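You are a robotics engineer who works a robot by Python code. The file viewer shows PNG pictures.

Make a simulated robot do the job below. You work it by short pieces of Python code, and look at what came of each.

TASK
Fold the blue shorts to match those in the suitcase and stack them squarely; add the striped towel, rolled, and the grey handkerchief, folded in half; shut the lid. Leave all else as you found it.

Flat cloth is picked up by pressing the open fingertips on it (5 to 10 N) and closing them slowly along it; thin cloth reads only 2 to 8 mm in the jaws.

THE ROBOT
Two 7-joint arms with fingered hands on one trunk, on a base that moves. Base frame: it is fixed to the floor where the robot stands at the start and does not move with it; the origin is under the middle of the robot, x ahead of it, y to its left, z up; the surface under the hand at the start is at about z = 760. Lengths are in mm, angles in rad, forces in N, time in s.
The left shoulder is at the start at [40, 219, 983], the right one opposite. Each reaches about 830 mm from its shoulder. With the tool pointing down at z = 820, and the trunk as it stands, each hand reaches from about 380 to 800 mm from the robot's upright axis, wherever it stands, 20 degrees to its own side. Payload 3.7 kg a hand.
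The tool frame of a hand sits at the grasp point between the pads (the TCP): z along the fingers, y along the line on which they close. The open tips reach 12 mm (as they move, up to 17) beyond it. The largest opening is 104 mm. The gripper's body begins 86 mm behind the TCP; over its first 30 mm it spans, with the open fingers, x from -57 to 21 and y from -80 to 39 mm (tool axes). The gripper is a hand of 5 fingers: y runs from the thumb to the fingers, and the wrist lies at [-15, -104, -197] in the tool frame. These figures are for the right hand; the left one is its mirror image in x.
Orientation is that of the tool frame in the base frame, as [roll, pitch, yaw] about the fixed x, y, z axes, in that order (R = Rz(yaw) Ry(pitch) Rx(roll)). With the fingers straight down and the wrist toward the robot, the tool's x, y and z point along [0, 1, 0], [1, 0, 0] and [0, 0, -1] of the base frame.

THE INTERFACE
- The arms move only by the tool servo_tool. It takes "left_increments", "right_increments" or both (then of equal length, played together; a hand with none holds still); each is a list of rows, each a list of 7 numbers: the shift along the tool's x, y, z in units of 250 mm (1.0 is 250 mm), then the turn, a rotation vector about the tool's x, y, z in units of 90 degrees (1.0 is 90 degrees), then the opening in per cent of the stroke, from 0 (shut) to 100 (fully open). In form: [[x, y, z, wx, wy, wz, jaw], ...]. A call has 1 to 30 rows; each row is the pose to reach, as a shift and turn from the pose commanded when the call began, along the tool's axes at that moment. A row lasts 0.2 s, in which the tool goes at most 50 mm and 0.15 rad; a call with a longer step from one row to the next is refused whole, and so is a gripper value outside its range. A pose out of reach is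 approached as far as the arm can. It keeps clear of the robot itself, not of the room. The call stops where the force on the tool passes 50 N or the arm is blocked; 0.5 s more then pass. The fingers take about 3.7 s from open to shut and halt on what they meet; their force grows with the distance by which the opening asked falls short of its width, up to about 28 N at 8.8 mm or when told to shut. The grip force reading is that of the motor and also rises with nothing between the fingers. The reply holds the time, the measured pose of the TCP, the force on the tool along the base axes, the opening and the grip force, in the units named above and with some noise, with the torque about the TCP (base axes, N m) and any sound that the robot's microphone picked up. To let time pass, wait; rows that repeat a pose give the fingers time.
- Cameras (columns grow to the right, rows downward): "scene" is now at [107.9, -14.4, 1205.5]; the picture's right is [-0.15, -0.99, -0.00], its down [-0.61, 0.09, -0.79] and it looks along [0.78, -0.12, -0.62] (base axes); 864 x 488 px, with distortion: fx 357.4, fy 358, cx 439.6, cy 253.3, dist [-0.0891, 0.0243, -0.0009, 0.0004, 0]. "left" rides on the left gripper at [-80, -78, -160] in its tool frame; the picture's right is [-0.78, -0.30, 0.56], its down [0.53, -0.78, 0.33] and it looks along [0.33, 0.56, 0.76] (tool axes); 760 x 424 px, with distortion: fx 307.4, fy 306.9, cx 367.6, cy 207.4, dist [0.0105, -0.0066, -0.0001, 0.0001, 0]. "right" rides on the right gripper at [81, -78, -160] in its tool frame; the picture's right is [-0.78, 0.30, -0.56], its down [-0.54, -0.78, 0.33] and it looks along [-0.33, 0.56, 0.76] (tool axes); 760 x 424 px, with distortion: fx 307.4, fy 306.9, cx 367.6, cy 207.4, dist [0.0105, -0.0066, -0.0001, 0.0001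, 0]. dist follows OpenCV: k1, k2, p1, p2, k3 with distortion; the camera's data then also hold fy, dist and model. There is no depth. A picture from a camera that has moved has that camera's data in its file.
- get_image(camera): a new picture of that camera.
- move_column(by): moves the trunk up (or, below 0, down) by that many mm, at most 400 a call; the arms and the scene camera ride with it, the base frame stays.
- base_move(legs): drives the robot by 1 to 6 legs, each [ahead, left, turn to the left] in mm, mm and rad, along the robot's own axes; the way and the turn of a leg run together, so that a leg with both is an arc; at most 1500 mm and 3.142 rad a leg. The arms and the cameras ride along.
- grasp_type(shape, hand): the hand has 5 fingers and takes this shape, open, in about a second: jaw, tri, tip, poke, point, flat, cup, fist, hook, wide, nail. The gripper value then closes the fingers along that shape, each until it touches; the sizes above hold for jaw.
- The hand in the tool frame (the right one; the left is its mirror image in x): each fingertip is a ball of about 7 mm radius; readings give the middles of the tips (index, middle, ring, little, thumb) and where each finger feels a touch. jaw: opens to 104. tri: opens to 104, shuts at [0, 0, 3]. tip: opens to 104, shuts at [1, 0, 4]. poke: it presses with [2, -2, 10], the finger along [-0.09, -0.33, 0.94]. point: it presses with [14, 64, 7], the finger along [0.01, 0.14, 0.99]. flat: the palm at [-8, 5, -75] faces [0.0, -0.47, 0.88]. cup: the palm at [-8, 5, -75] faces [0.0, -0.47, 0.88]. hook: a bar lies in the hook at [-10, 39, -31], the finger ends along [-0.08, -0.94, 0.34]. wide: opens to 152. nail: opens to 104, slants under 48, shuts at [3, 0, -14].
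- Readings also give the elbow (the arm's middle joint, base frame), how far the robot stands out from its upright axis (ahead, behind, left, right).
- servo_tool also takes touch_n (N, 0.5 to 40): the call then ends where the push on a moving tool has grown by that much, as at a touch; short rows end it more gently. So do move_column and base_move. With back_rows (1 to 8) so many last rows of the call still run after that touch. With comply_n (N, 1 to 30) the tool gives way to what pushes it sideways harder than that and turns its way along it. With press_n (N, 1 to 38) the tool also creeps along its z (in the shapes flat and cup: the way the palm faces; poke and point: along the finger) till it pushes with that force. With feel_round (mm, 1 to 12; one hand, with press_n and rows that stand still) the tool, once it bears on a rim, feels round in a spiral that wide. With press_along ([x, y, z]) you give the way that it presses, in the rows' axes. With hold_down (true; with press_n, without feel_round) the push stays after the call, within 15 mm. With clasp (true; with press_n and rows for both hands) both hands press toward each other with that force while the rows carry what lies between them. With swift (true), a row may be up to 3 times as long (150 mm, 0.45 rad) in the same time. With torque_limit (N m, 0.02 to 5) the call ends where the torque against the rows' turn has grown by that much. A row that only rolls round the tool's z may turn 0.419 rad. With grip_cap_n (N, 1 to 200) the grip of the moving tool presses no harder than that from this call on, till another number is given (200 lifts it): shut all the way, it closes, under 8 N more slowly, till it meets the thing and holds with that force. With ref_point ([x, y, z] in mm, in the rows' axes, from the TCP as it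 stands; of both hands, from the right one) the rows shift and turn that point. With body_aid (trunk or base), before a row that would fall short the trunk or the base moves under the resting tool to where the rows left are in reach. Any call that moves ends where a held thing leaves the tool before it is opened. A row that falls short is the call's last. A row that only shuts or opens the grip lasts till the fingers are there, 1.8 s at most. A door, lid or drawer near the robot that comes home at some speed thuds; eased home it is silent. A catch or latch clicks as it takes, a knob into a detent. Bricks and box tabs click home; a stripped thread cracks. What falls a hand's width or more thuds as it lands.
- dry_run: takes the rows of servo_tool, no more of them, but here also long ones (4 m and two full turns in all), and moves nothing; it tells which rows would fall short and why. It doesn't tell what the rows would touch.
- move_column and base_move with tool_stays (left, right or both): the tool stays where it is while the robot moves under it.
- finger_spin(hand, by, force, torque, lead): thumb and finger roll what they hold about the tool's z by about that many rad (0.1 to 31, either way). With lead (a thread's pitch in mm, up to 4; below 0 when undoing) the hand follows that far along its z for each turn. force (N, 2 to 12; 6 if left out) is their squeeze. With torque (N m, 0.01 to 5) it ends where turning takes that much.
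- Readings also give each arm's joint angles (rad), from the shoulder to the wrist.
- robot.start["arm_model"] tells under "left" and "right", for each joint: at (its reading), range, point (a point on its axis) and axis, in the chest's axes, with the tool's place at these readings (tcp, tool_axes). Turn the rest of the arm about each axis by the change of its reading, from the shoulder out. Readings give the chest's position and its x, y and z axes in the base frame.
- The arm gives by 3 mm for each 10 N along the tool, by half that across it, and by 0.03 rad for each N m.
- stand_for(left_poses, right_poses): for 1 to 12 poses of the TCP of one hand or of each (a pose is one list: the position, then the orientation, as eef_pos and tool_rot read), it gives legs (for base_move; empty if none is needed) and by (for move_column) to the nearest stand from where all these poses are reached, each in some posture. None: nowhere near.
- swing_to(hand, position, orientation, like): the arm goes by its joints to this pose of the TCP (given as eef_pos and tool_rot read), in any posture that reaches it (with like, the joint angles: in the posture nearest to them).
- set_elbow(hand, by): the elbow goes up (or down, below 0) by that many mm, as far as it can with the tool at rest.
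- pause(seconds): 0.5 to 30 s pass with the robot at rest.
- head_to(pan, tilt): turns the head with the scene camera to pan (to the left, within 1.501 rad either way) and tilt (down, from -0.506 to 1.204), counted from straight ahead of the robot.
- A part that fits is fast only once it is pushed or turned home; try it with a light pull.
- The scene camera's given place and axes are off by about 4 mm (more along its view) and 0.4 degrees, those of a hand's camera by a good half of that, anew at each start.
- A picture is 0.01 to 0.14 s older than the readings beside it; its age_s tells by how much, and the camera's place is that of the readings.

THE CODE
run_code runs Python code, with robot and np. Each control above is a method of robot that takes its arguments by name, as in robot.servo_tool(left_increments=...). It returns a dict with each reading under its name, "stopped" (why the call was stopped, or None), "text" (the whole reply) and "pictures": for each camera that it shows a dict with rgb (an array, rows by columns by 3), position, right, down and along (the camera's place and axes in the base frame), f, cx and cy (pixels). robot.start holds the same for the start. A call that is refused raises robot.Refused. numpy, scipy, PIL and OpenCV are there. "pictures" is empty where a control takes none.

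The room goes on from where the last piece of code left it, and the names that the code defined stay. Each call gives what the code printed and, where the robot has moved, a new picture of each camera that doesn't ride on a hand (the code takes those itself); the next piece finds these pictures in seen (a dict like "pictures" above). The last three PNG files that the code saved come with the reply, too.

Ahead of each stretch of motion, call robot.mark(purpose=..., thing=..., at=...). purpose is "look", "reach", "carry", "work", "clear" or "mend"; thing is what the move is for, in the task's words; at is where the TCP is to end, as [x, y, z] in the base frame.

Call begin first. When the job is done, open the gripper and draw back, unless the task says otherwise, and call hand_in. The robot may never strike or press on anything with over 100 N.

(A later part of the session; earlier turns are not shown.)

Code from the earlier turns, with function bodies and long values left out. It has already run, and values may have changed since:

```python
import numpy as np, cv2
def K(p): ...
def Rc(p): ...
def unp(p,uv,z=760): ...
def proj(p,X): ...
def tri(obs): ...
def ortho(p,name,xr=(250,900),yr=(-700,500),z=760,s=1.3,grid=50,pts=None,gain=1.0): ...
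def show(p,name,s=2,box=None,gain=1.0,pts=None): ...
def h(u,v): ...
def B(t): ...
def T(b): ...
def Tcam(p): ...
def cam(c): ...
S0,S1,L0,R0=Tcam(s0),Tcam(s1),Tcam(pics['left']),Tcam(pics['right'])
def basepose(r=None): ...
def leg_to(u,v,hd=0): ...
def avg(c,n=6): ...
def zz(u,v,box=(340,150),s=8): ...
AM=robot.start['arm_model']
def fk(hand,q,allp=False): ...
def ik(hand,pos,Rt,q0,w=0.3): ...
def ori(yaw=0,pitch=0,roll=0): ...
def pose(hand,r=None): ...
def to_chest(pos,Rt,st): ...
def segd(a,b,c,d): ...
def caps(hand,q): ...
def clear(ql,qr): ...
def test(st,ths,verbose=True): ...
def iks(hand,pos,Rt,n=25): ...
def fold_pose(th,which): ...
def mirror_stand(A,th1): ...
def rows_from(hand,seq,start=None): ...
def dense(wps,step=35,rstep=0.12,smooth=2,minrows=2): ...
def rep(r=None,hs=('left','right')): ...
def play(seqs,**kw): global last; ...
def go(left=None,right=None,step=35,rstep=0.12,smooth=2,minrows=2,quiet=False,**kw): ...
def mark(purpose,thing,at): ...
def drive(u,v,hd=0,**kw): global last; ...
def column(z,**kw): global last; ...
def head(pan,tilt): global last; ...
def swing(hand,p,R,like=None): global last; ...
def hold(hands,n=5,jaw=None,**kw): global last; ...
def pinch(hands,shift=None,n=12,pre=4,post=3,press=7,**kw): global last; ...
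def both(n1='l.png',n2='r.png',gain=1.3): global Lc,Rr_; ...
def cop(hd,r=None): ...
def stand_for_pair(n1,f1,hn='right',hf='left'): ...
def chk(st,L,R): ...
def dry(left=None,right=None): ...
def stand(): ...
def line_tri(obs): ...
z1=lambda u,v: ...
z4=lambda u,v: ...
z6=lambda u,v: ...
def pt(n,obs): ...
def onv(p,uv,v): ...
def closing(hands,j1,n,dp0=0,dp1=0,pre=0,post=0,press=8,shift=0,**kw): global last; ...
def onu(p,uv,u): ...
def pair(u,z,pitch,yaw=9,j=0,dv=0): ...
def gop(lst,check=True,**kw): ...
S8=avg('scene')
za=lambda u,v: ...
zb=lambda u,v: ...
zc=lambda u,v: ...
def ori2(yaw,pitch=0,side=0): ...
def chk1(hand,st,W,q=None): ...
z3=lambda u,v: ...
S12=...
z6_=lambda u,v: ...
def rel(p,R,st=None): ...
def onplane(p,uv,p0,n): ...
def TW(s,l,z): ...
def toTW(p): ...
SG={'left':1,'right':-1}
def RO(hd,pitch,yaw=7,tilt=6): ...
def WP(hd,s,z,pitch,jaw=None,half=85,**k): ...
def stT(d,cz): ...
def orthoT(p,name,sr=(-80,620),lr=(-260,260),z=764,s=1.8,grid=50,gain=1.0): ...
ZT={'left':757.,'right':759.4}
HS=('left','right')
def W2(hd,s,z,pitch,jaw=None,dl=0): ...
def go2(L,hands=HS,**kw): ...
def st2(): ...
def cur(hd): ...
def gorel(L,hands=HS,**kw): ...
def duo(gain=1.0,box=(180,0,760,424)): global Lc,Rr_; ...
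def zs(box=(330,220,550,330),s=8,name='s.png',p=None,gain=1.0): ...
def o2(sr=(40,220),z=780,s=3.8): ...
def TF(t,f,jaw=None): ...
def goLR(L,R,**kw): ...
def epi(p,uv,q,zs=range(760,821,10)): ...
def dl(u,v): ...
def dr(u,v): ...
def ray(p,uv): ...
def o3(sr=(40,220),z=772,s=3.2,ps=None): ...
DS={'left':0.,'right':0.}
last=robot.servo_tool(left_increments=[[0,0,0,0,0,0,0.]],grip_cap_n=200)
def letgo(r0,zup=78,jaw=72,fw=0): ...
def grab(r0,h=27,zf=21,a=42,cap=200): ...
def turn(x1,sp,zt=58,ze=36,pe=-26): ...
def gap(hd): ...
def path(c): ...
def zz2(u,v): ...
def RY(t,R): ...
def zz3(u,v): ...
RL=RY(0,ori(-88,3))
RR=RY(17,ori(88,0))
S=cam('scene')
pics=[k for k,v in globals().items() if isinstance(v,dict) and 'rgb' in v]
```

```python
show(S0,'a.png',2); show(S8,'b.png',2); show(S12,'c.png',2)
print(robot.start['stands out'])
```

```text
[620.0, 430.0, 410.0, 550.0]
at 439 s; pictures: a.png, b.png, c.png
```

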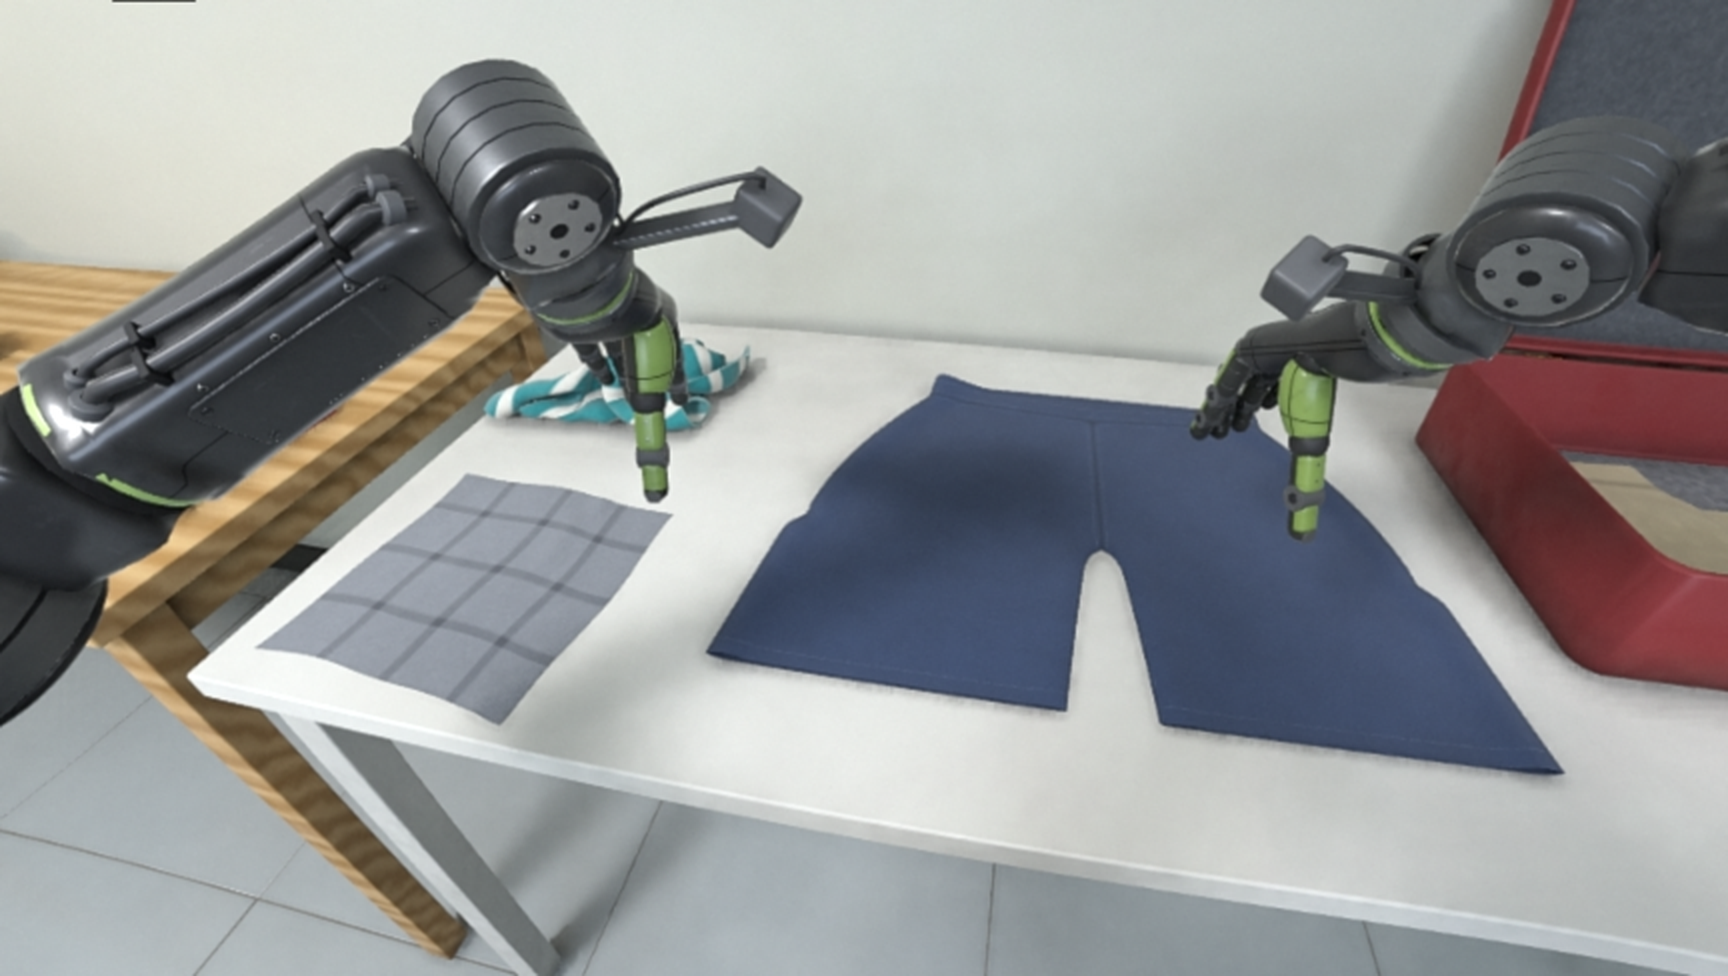

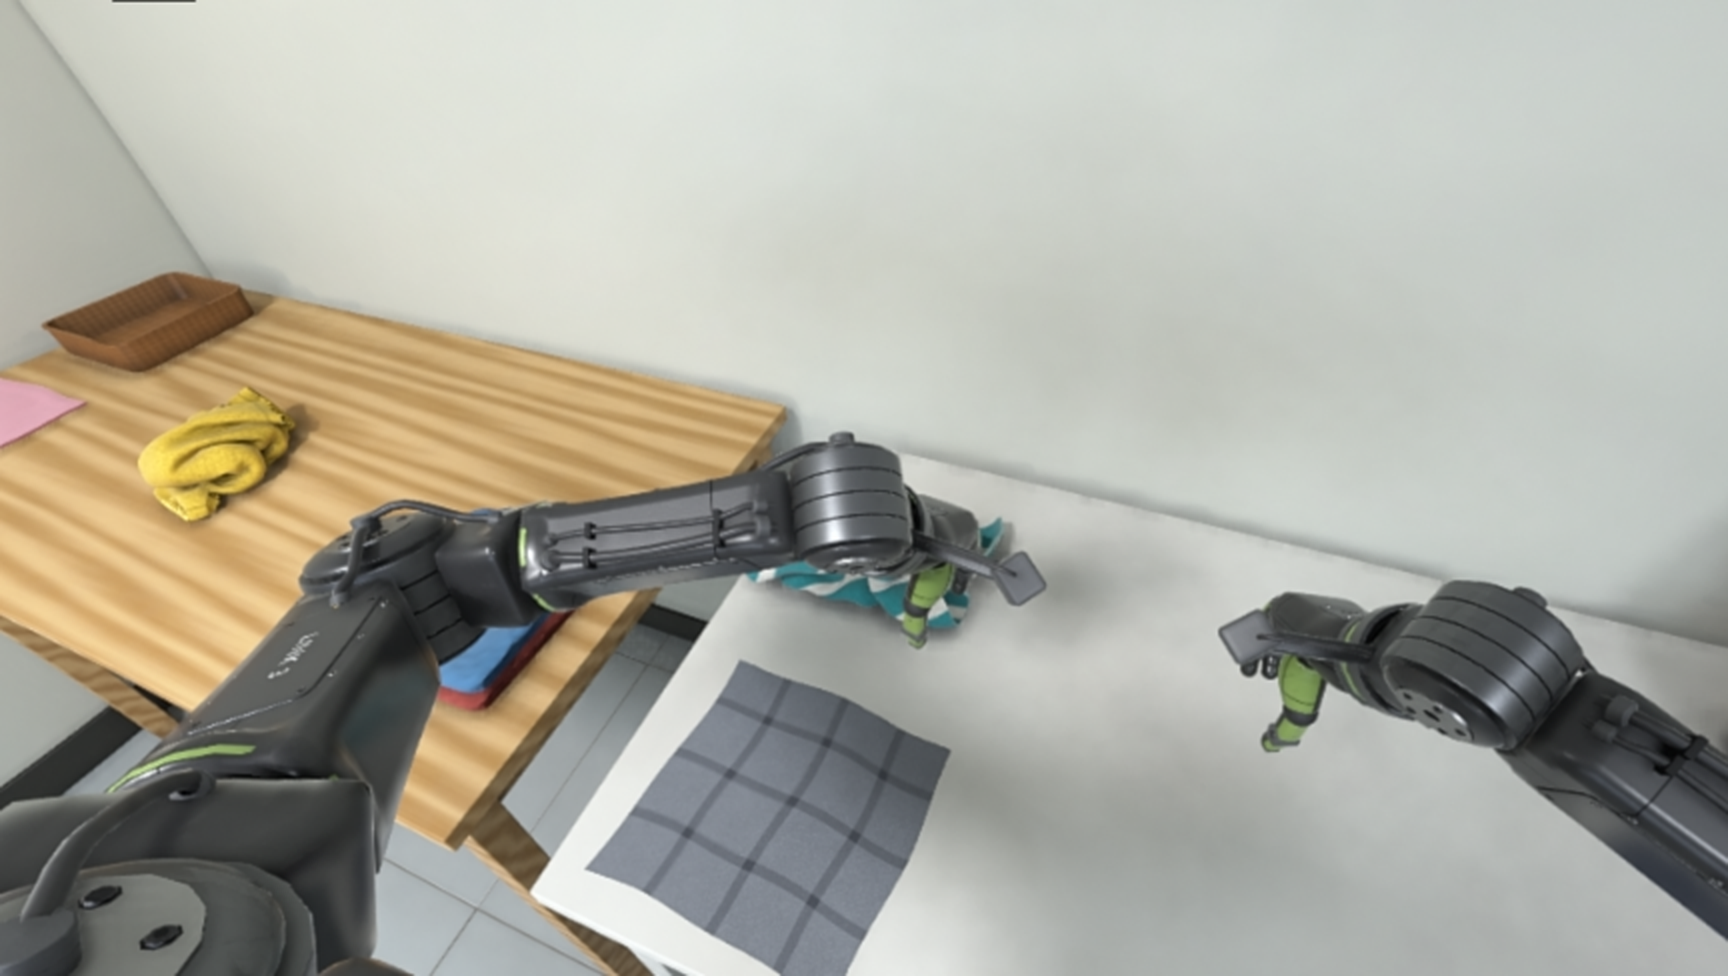

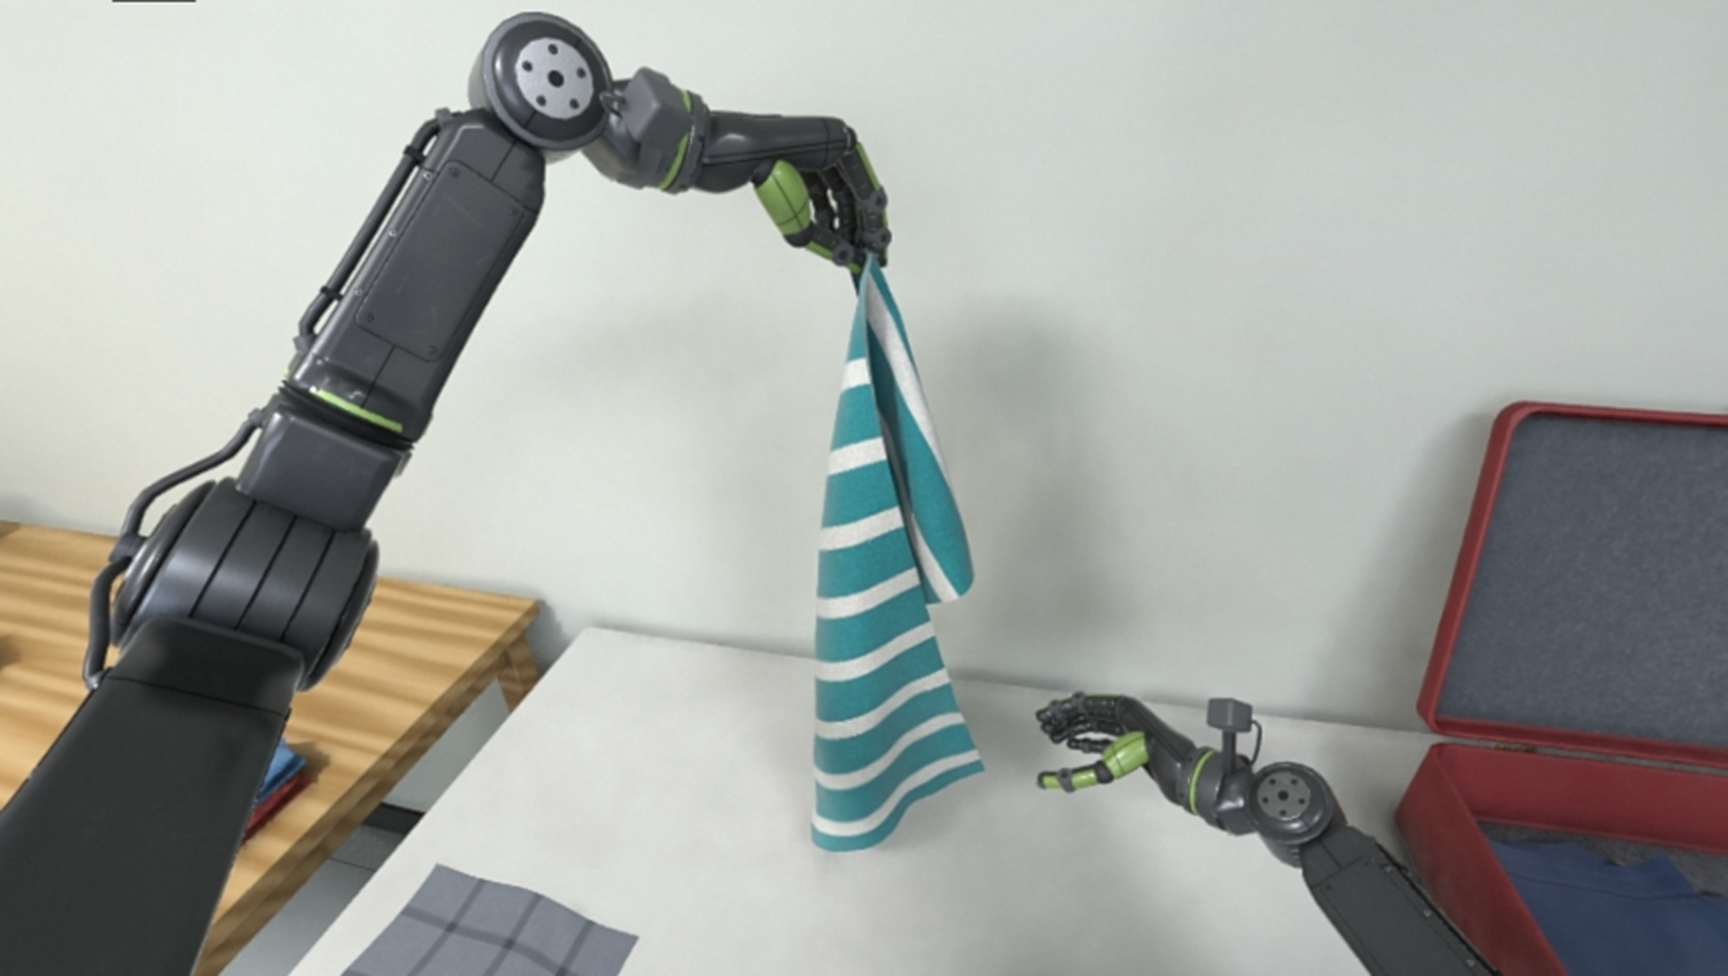

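```python
A_T=-5.0; O_T=np.array([496.5,475.7]); LAT={'left':84,'right':-84}
print(DS,ZT,SG)
for cz in (1118,1170):
    st=(-20,500,-5,cz); print('hanky',st)
    Ls=[(0,220,-3),(0,60,-3),(0,11,-3),(0,11,-6),(0,250,-5)]
    chk(st,[W2('left',*x) for x in Ls],[W2('right',*x) for x in Ls])
A_T=0.0; O_T=np.array([740,-645.])
for cz in (1118,1170):
    st=(162,-645,0,cz); print('case',st)
    Ls=[(-90,250,-5),(-90,150,-10),(-40,100,-25),(10,70,-35),(10,70,-45),(60,100,-45)]
    chk(st,[W2('left',*x) for x in Ls],[W2('right',*x) for x in Ls])
print(AM['left']['range'],AM['right']['range'])
```

```text
{'left': 0.0, 'right': 0.0} {'left': 757.0, 'right': 759.4} {'left': 1, 'right': -1}
hanky (-20, 500, -5, 1118)
err 0.0 0.0 clear 11 L [ 516.65  104.81 -141.  ] R [ 516.65  -63.19 -138.6 ] ql [ 1.7   0.71 -1.55  1.86  1.21 -1.26  1.13] qr [ 1.41  0.54 -1.17  1.83  1.02 -1.53  1.08]
err 0.0 0.0 clear 10 L [ 516.65  104.81 -301.  ] R [ 516.65  -63.19 -298.6 ] ql [ 1.39  0.69 -1.68  1.82  0.84 -1.04  1.27] qr [ 1.12  0.57 -1.33  1.79  0.72 -1.26  1.14]
err 0.0 0.0 clear 10 L [ 516.65  104.81 -350.  ] R [ 516.65  -63.19 -347.6 ] ql [ 1.3   0.67 -1.71  1.76  0.73 -0.97  1.3 ] qr [ 1.04  0.55 -1.37  1.72  0.63 -1.17  1.15]
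err 0.0 0.0 clear 10 L [ 516.65  104.81 -350.  ] R [ 516.65  -63.19 -347.6 ] ql [ 1.32  0.65 -1.71  1.72  0.83 -0.97  1.25] qr [ 1.06  0.54 -1.36  1.69  0.7  -1.18  1.11]
err 0.0 0.0 clear 11 L [ 516.65  104.81 -111.  ] R [ 516.65  -63.19 -108.6 ] ql [ 1.72  0.69 -1.47  1.81  1.29 -1.35  1.07] qr [ 1.43  0.5  -1.09  1.77  1.07 -1.63  1.03]
hanky (-20, 500, -5, 1170)
err 0.0 0.0 clear 11 L [ 516.65  104.81 -193.  ] R [ 516.65  -63.19 -190.6 ] ql [ 1.59  0.72 -1.58  1.88  1.08 -1.2   1.18] qr [ 1.26  0.55 -1.16  1.84  0.89 -1.49  1.07]
err 0.0 0.0 clear 10 L [ 516.65  104.81 -353.  ] R [ 516.65  -63.19 -350.6 ] ql [ 1.28  0.67 -1.69  1.75  0.72 -0.97  1.29] qr [ 0.99  0.54 -1.3   1.72  0.6  -1.19  1.11]
err 0.0 0.0 clear 10 L [ 516.65  104.81 -402.  ] R [ 516.65  -63.19 -399.6 ] ql [ 1.19  0.63 -1.72  1.66  0.63 -0.89  1.32] qr [ 0.92  0.52 -1.34  1.62  0.53 -1.08  1.12]
err 0.0 0.0 clear 10 L [ 516.65  104.81 -402.  ] R [ 516.65  -63.19 -399.6 ] ql [ 1.21  0.62 -1.72  1.62  0.73 -0.89  1.26] qr [ 0.94  0.5  -1.33  1.59  0.61 -1.1   1.08]
err 0.0 0.0 clear 11 L [ 516.65  104.81 -163.  ] R [ 516.65  -63.19 -160.6 ] ql [ 1.61  0.7  -1.5   1.84  1.18 -1.28  1.11] qr [ 1.3   0.51 -1.09  1.81  0.96 -1.57  1.03]
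case (162, -645, 0, 1118)
err 0.0 0.0 clear 10 L [ 488.   84. -111.] R [ 488.   -84.  -108.6] ql [ 1.78  0.67 -1.53  1.91  1.3  -1.35  1.2 ] qr [ 1.44  0.61 -1.1   1.91  1.13 -1.63  1.09]
err 0.0 0.0 clear 10 L [ 488.   84. -211.] R [ 488.   -84.  -208.6] ql [ 1.6   0.66 -1.63  1.88  1.18 -1.23  1.22] qr [ 1.27  0.62 -1.2   1.88  1.02 -1.49  1.08]
err 0.0 0.0 clear 10 L [ 538.   84. -261.] R [ 538.   -84.  -258.6] ql [ 1.49  0.48 -1.58  1.37  1.44 -1.26  0.86] qr [ 1.26  0.44 -1.19  1.37  1.19 -1.48  0.79]
err 0.0 0.0 clear 10 L [ 588.   84. -291.] R [ 588.   -84.  -288.6] ql [ 1.42  0.18 -1.51  0.68  1.58 -1.37  0.45] qr [ 1.32  0.16 -1.18  0.69  1.27 -1.49  0.44]
err 9.7 9.3 clear 15 L [ 588.   84. -291.] R [ 588.   -84.  -288.6] ql [ 1.43 -0.08 -1.52  0.13  1.67 -1.51  0.18] qr [ 1.42 -0.08 -1.22  0.13  1.37 -1.53  0.17]
err 40.5 40.2 clear 27 L [ 638.   84. -261.] R [ 638.   -84.  -258.6] ql [ 1.48 -0.07 -1.39  0.13  1.55 -1.46  0.19] qr [ 1.47 -0.07 -1.17  0.13  1.32 -1.48  0.18]
case (162, -645, 0, 1170)
err 0.0 0.0 clear 11 L [ 488.   84. -163.] R [ 488.   -84.  -160.6] ql [ 1.67  0.68 -1.56  1.95  1.17 -1.29  1.25] qr [ 1.34  0.63 -1.16  1.95  1.03 -1.54  1.11]
err 0.0 0.0 clear 10 L [ 488.   84. -263.] R [ 488.   -84.  -260.6] ql [ 1.49  0.66 -1.65  1.86  1.06 -1.16  1.25] qr [ 1.18  0.63 -1.25  1.87  0.93 -1.39  1.09]
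err 0.0 0.0 clear 10 L [ 538.   84. -313.] R [ 538.   -84.  -310.6] ql [ 1.38  0.46 -1.58  1.33  1.37 -1.18  0.84] qr [ 1.17  0.43 -1.22  1.33  1.14 -1.38  0.77]
err 0.0 0.0 clear 10 L [ 588.   84. -343.] R [ 588.   -84.  -340.6] ql [ 1.33  0.12 -1.49  0.56  1.53 -1.3   0.38] qr [ 1.25  0.11 -1.18  0.58  1.24 -1.39  0.37]
err 15.6 15.1 clear 16 L [ 588.   84. -343.] R [ 588.   -84.  -340.6] ql [ 1.35 -0.08 -1.49  0.13  1.62 -1.41  0.17] qr [ 1.33 -0.08 -1.2   0.13  1.33 -1.43  0.16]
err 44.4 44.1 clear 27 L [ 638.   84. -313.] R [ 638.   -84.  -310.6] ql [ 1.4  -0.07 -1.38  0.13  1.52 -1.37  0.17] qr [ 1.39 -0.07 -1.15  0.13  1.29 -1.39  0.17]
[[-1.15192, 2.96706], [-0.40143, 2.56563], [-2.56563, 2.56563], [0.03491, 2.51327], [-2.86234, 2.86234], [-2.00713, 2.00713], [-3.00197, 3.00197]] [[-1.15192, 2.96706], [-0.40143, 2.56563], [-2.56563, 2.56563], [0.03491, 2.51327], [-2.86234, 2.86234], [-2.00713, 2.00713], [-3.00197, 3.00197]]
at 439 s; pictures: none, as the robot has not moved
```

```python
A_T=0.0; O_T=np.array([163+515.,-687.]); LAT={'left':84,'right':-84}
Lw=[W2('left',0,200,-3,80)]; Rw=[W2('right',0,198,-3,80)]
sq=dense({'left':Lw,'right':Rw})
chk(stand(),sq['left'][::3]+[sq['left'][-1]],sq['right'][::3]+[sq['right'][-1]])
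if dry(left=Lw,right=Rw):
    mark('reach','grey handkerchief',[497,476,830])
    go(left=Lw,right=Rw)
    mark('look','grey handkerchief',[497,476,830])
    head(1.35,0.8)
    S=cam('scene'); show(S,'s.png',2)
```

```text
err 0.0 0.0 clear 137 L [ 478.18  -69.93 -144.48] R [ 603.17 -245.53 -168.19] ql [ 1.66  0.35 -1.53  1.73  1.28 -1.03  0.63] qr [ 1.33  0.73 -1.01  1.13  1.7  -1.34 -0.9 ]
err 0.0 0.0 clear 116 L [ 488.49  -27.25 -149.22] R [ 578.38 -200.72 -166.18] ql [ 1.66  0.45 -1.55  1.8   1.22 -1.09  0.82] qr [ 1.28  0.79 -1.03  1.45  1.51 -1.21 -0.33]
err 0.0 0.0 clear 79 L [ 499.85   19.79 -154.44] R [ 551.05 -151.33 -163.96] ql [ 1.66  0.54 -1.55  1.85  1.17 -1.16  1.  ] qr [ 1.27  0.76 -1.05  1.7   1.23 -1.25  0.31]
err 0.0 0.0 clear 24 L [ 511.22   66.83 -159.66] R [ 523.72 -101.95 -161.74] ql [ 1.66  0.63 -1.56  1.86  1.15 -1.23  1.15] qr [ 1.29  0.65 -1.08  1.84  1.01 -1.45  0.87]
err 0.0 0.0 clear 10 L [ 515.     82.51 -161.4 ] R [ 514.61  -85.49 -161.  ] ql [ 1.66  0.65 -1.56  1.86  1.15 -1.25  1.2 ] qr [ 1.29  0.6  -1.1   1.87  0.96 -1.53  1.03]
every row is in reach
left p [ 678.13 -603.45  956.6 ] z [ -5. -11. -99.] y [ 99. -12.  -4.] F [-0.02 -0.85  0.7 ] w 83.4 gf 0.1 elb [ 464. -288. 1142.] q [ 1.66  0.65 -1.55  1.87  1.15 -1.26  1.2 ]
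right p [ 678.12 -769.69  956.4 ] z [ -5.  10. -99.] y [99. 12. -3.] F [-0.81 -0.39 -0.4 ] w 81.8 gf 0.1 elb [  468. -1072.  1071.] q [ 1.36  0.63 -1.19  1.89  0.99 -1.49  1.08]
left joints allow a turn about the tool's z of: [2.618, -2.618]
right joints allow a turn about the tool's z of: [2.618, -2.618]
at 444 s; pictures: scene, s.png
```

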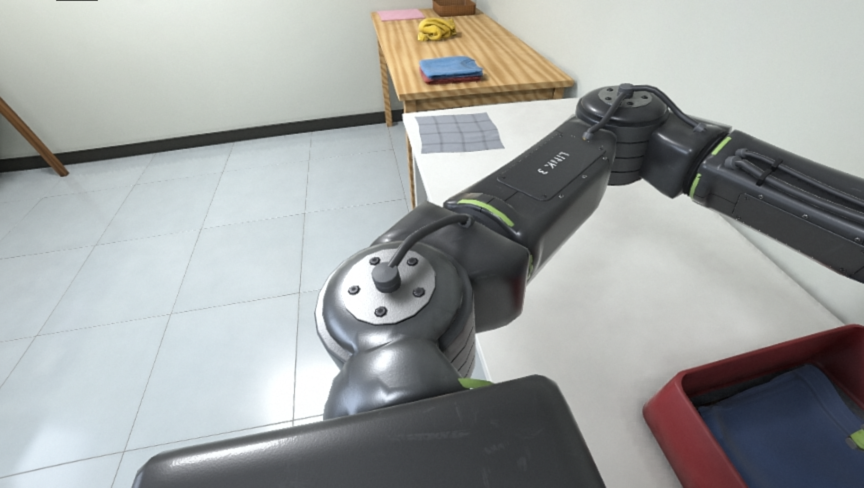

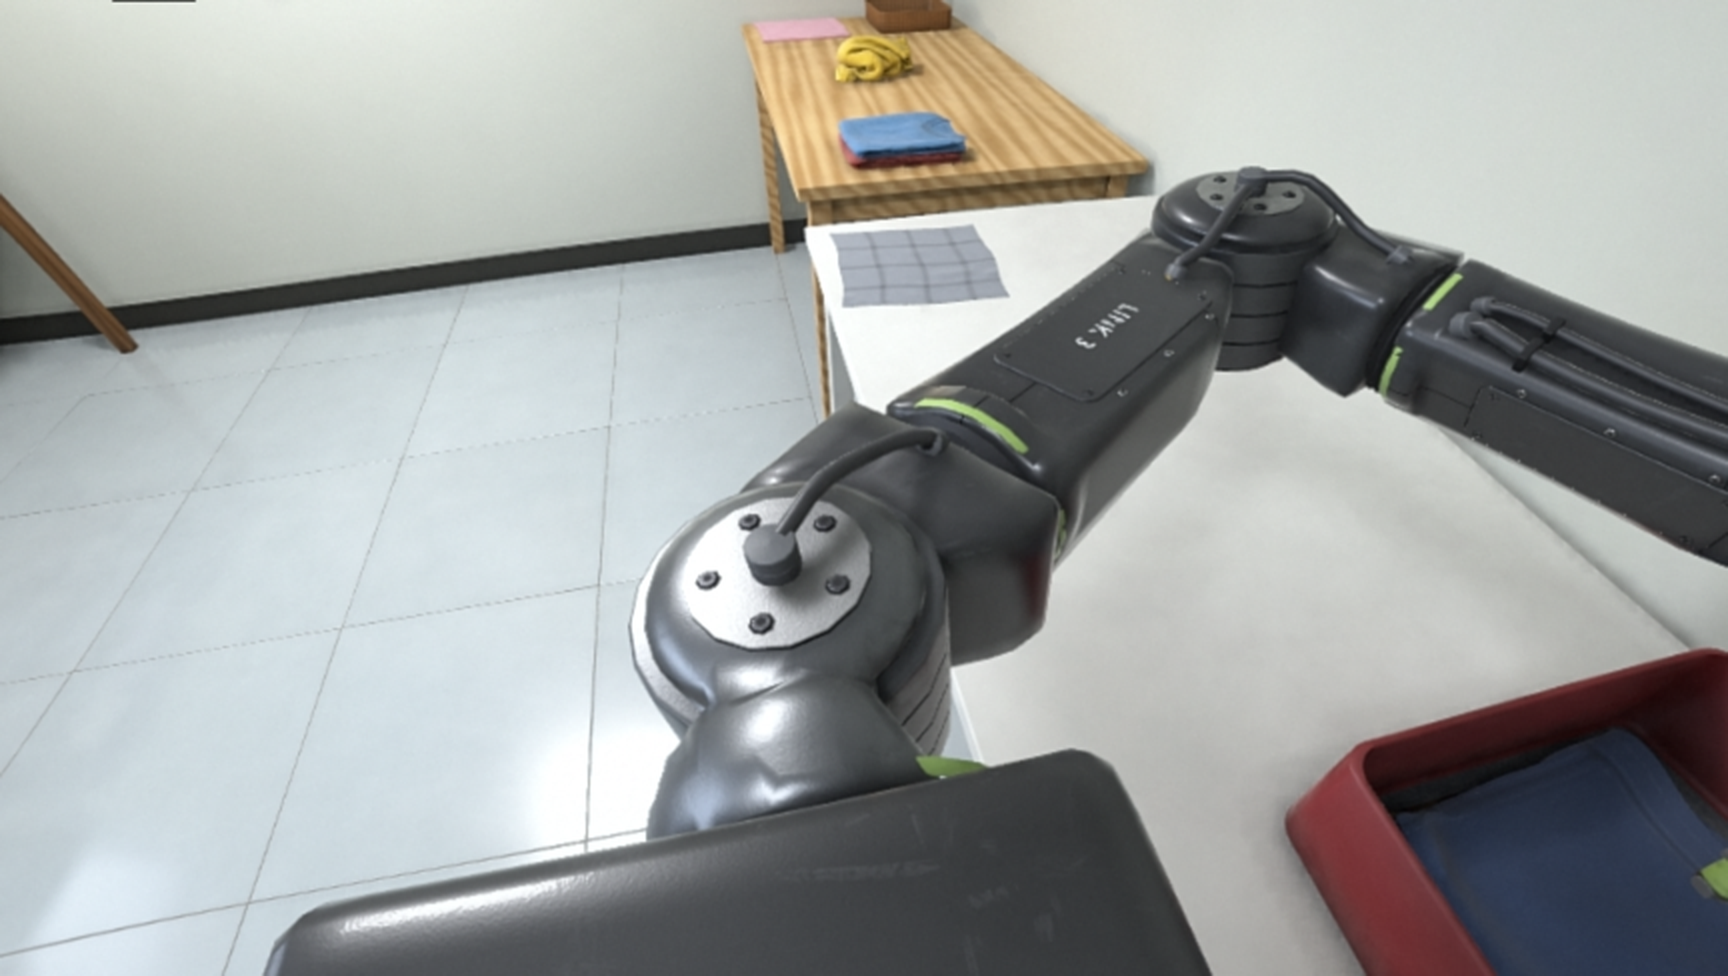

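```python
mark('reach','grey handkerchief',[497,476,956])
drive(-20,520,-5)
head(0,0.85)
S=avg('scene'); show(S,'s.png',2)
ortho(S,'o.png',(300,720),(260,700),761,2.2,50)
print(last['stands out'],stand())
```

```text
base -18.8 534.7 -5.2 None
[600.0, 370.0, 460.0, 460.0] (np.float64(-18.764888499370983), np.float64(534.7060958691291), np.float64(-5.194480970138482), 1118.2)
at 453 s; pictures: scene, s.png, o.png
```

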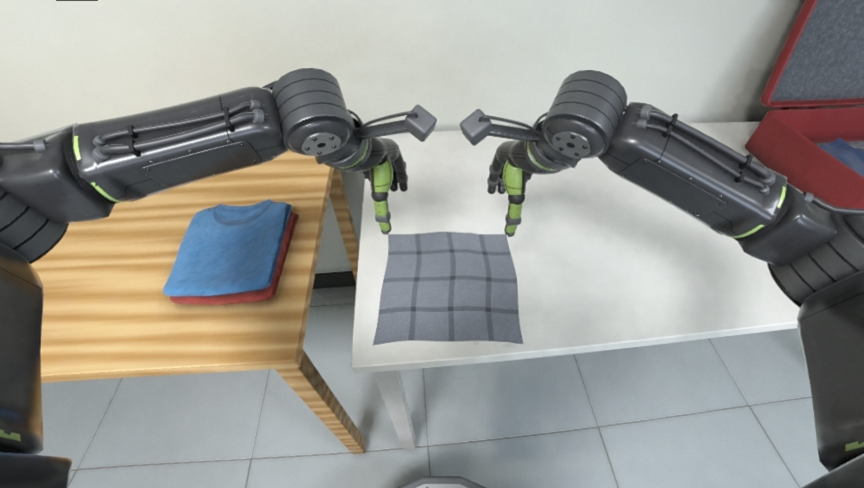

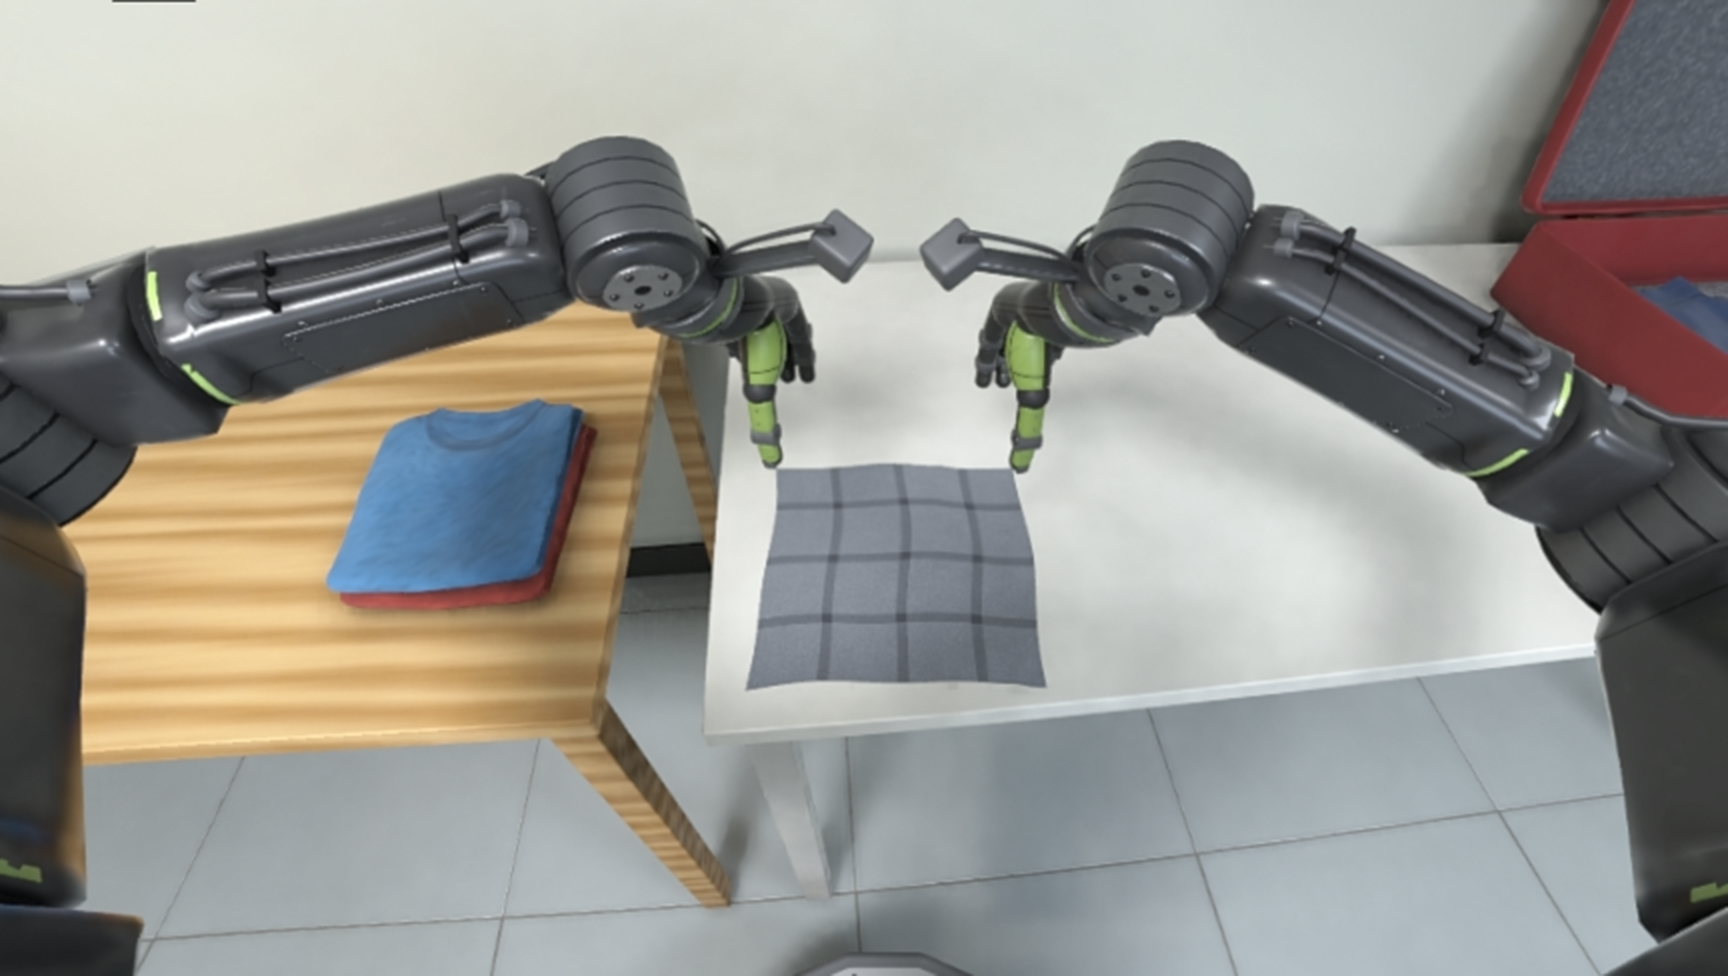

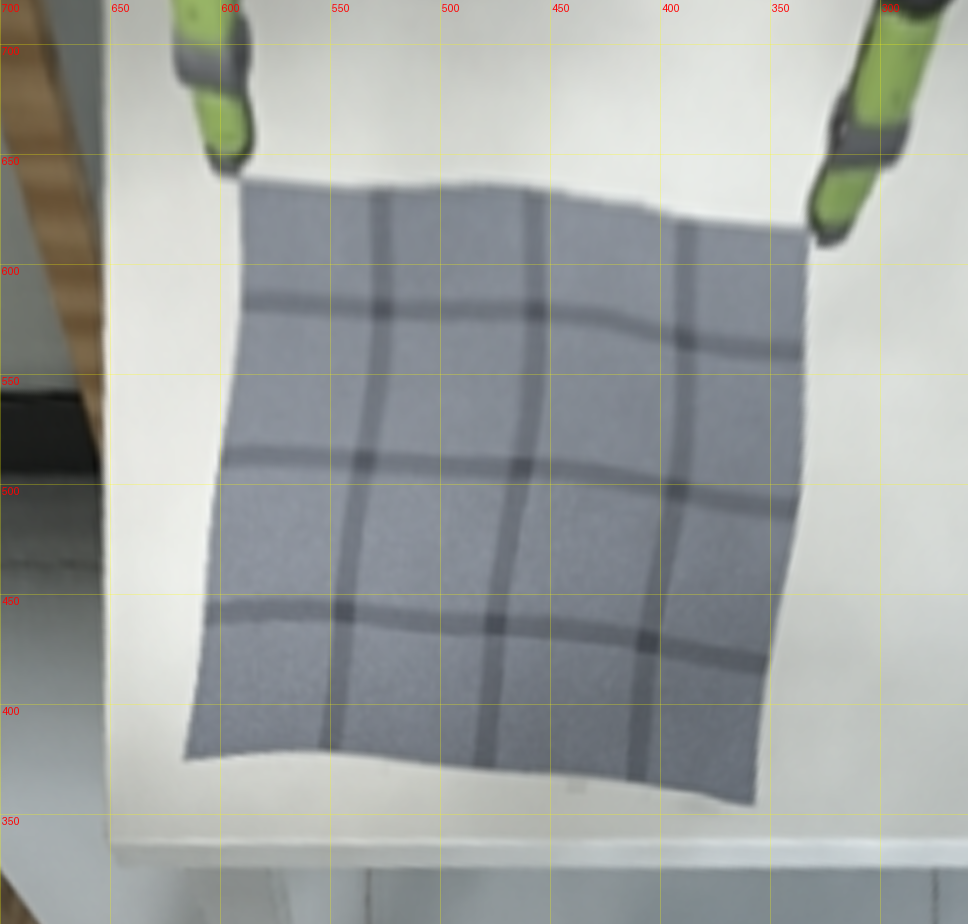

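```python
A_T=-5.5; O_T=np.array([499.,469.]); LAT={'left':84,'right':-84}
Lc=avg('left',4); Rr_=avg('right',4)
orthoT(S,'o.png',(-170,170),(-170,170),761,2.4,25)
orthoT(Lc,'l.png',(-170,170),(-170,170),761,2.4,25,1.2)
orthoT(Rr_,'r.png',(-170,170),(-170,170),761,2.4,25,1.2)
st2()
```

```text
left tcp [ -6.4  96.9 199.4] thumb [-56.2 102.6 198.8] idx [ 41.4  84.8 194.4] mid [ 43.2 101.5 191.9] F [-0.2 -0.5  0.7] w  {'grip_width': 83.4}
right tcp [ -6.3 -70.1 196.5] thumb [-56.2 -76.  196.1] idx [ 41.4 -57.6 191.2] mid [ 43.9 -74.3 189.5] F [-0.5 -0.1 -0.3] w  {'grip_width': 81.8}
at 453 s; pictures: o.png, l.png, r.png
```

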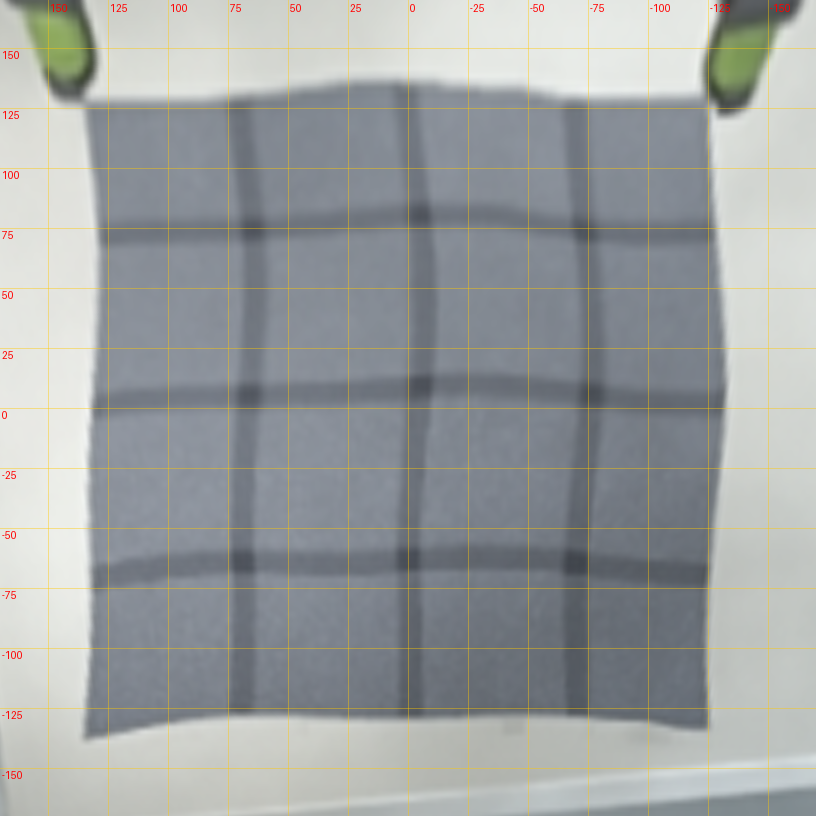

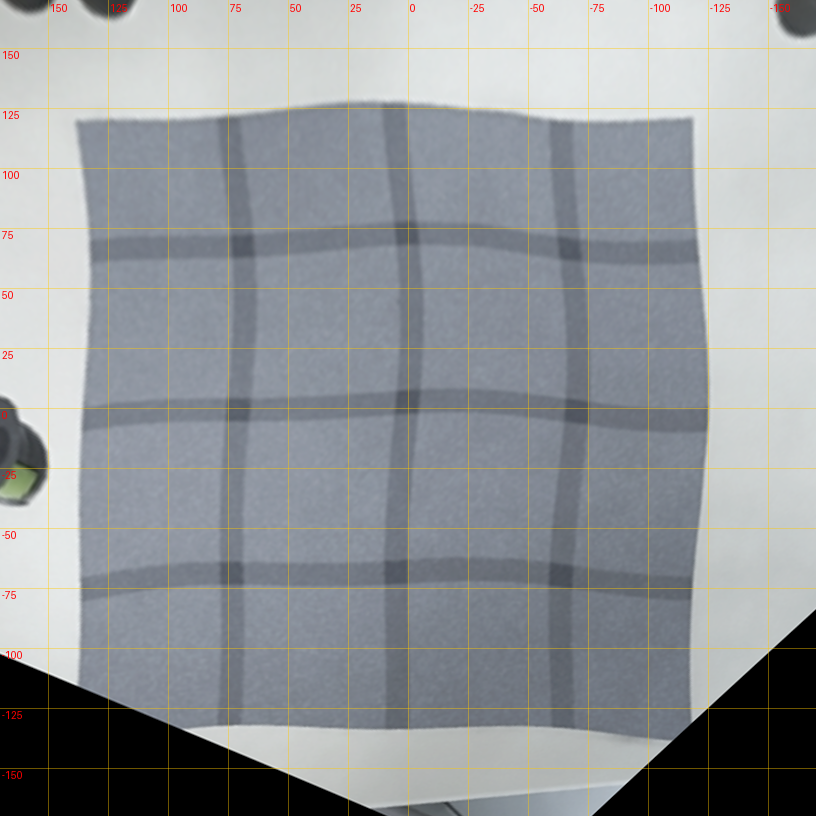

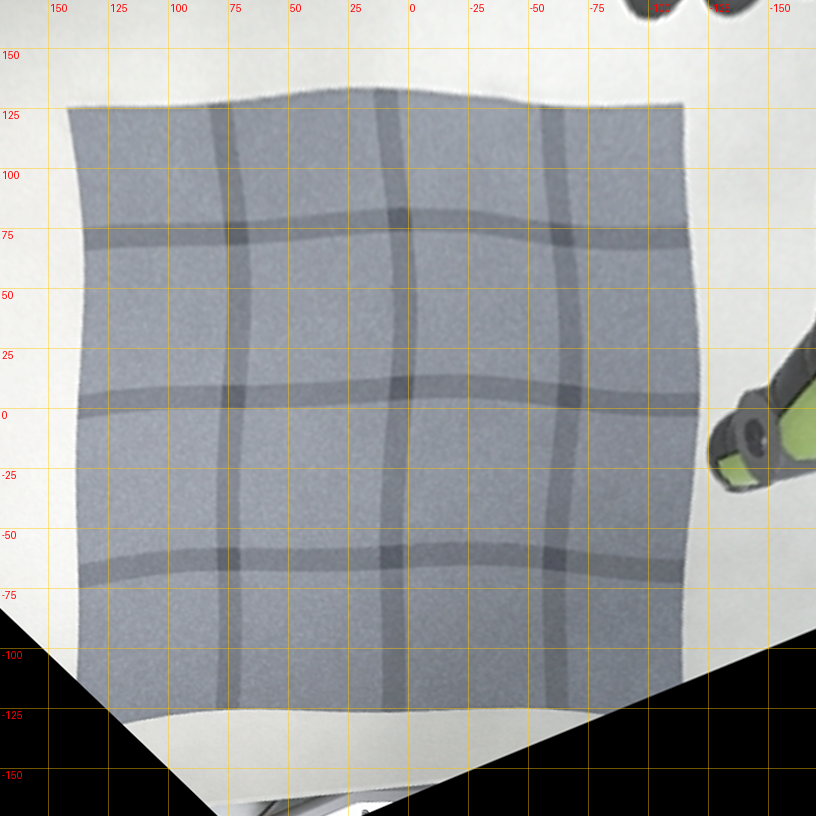

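```python
import linecache
ks=[k for k in linecache.cache if k.startswith('<')]
print(len(ks),ks[:3],ks[-3:])
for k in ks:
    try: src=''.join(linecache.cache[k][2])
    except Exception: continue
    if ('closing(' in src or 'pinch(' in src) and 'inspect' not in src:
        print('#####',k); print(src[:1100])
```

```text
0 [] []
at 453 s; pictures: none, as the robot has not moved
```

```python
print(closing.__code__.co_filename, go.__code__.co_filename, st2.__code__.co_filename)
print([k for k in last if k.startswith('left')])
```

```text
code38 code12 code76
['left_eef_pos', 'left_tool_rot', 'left_wrist_force', 'left_ft_torque', 'left_grip_width', 'left_finger_force', 'left_shape', 'left_fingertips', 'left_joint angles', 'left_elbow']
at 453 s; pictures: none, as the robot has not moved
```

```python
LAT={'left':91,'right':-77}; DS={'left':-4.0,'right':-0.5}
mark('reach','grey handkerchief',TW(0,7,772))
go2([(0,60,-2.5,78),(0,24,-2.5,78)])
Lc=avg('left',3); Rr_=avg('right',3)
orthoT(Lc,'l.png',(-170,170),(-170,170),759,2.4,25,1.2)
orthoT(Rr_,'r.png',(-170,170),(-170,170),760,2.4,25,1.2)
for hd in HS: print(hd,last[hd+'_wrist_force'],last[hd+'_ft_torque'])
```

```text
left tcp [-0.3 90.7 24.3] thumb [-49.4  95.8  22.4] idx [46.4 78.3 19.7] mid [48.5 95.4 17.8] F [-0.2 -0.3  1. ] w  {'grip_width': 81.5}
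right tcp [ -0.4 -77.1  23.5] thumb [-49.  -83.2  22.1] idx [ 46.1 -64.6  19. ] mid [ 48.1 -81.7  16.8] F [-0.7  0.4  0.6] w  {'grip_width': 79.9}
left [-0.3, -0.2, 1.0] [0.08, 0.0, 0.03]
right [-0.5, 0.6, 0.6] [-0.09, -0.03, -0.06]
at 455 s; pictures: scene, l.png, r.png
```

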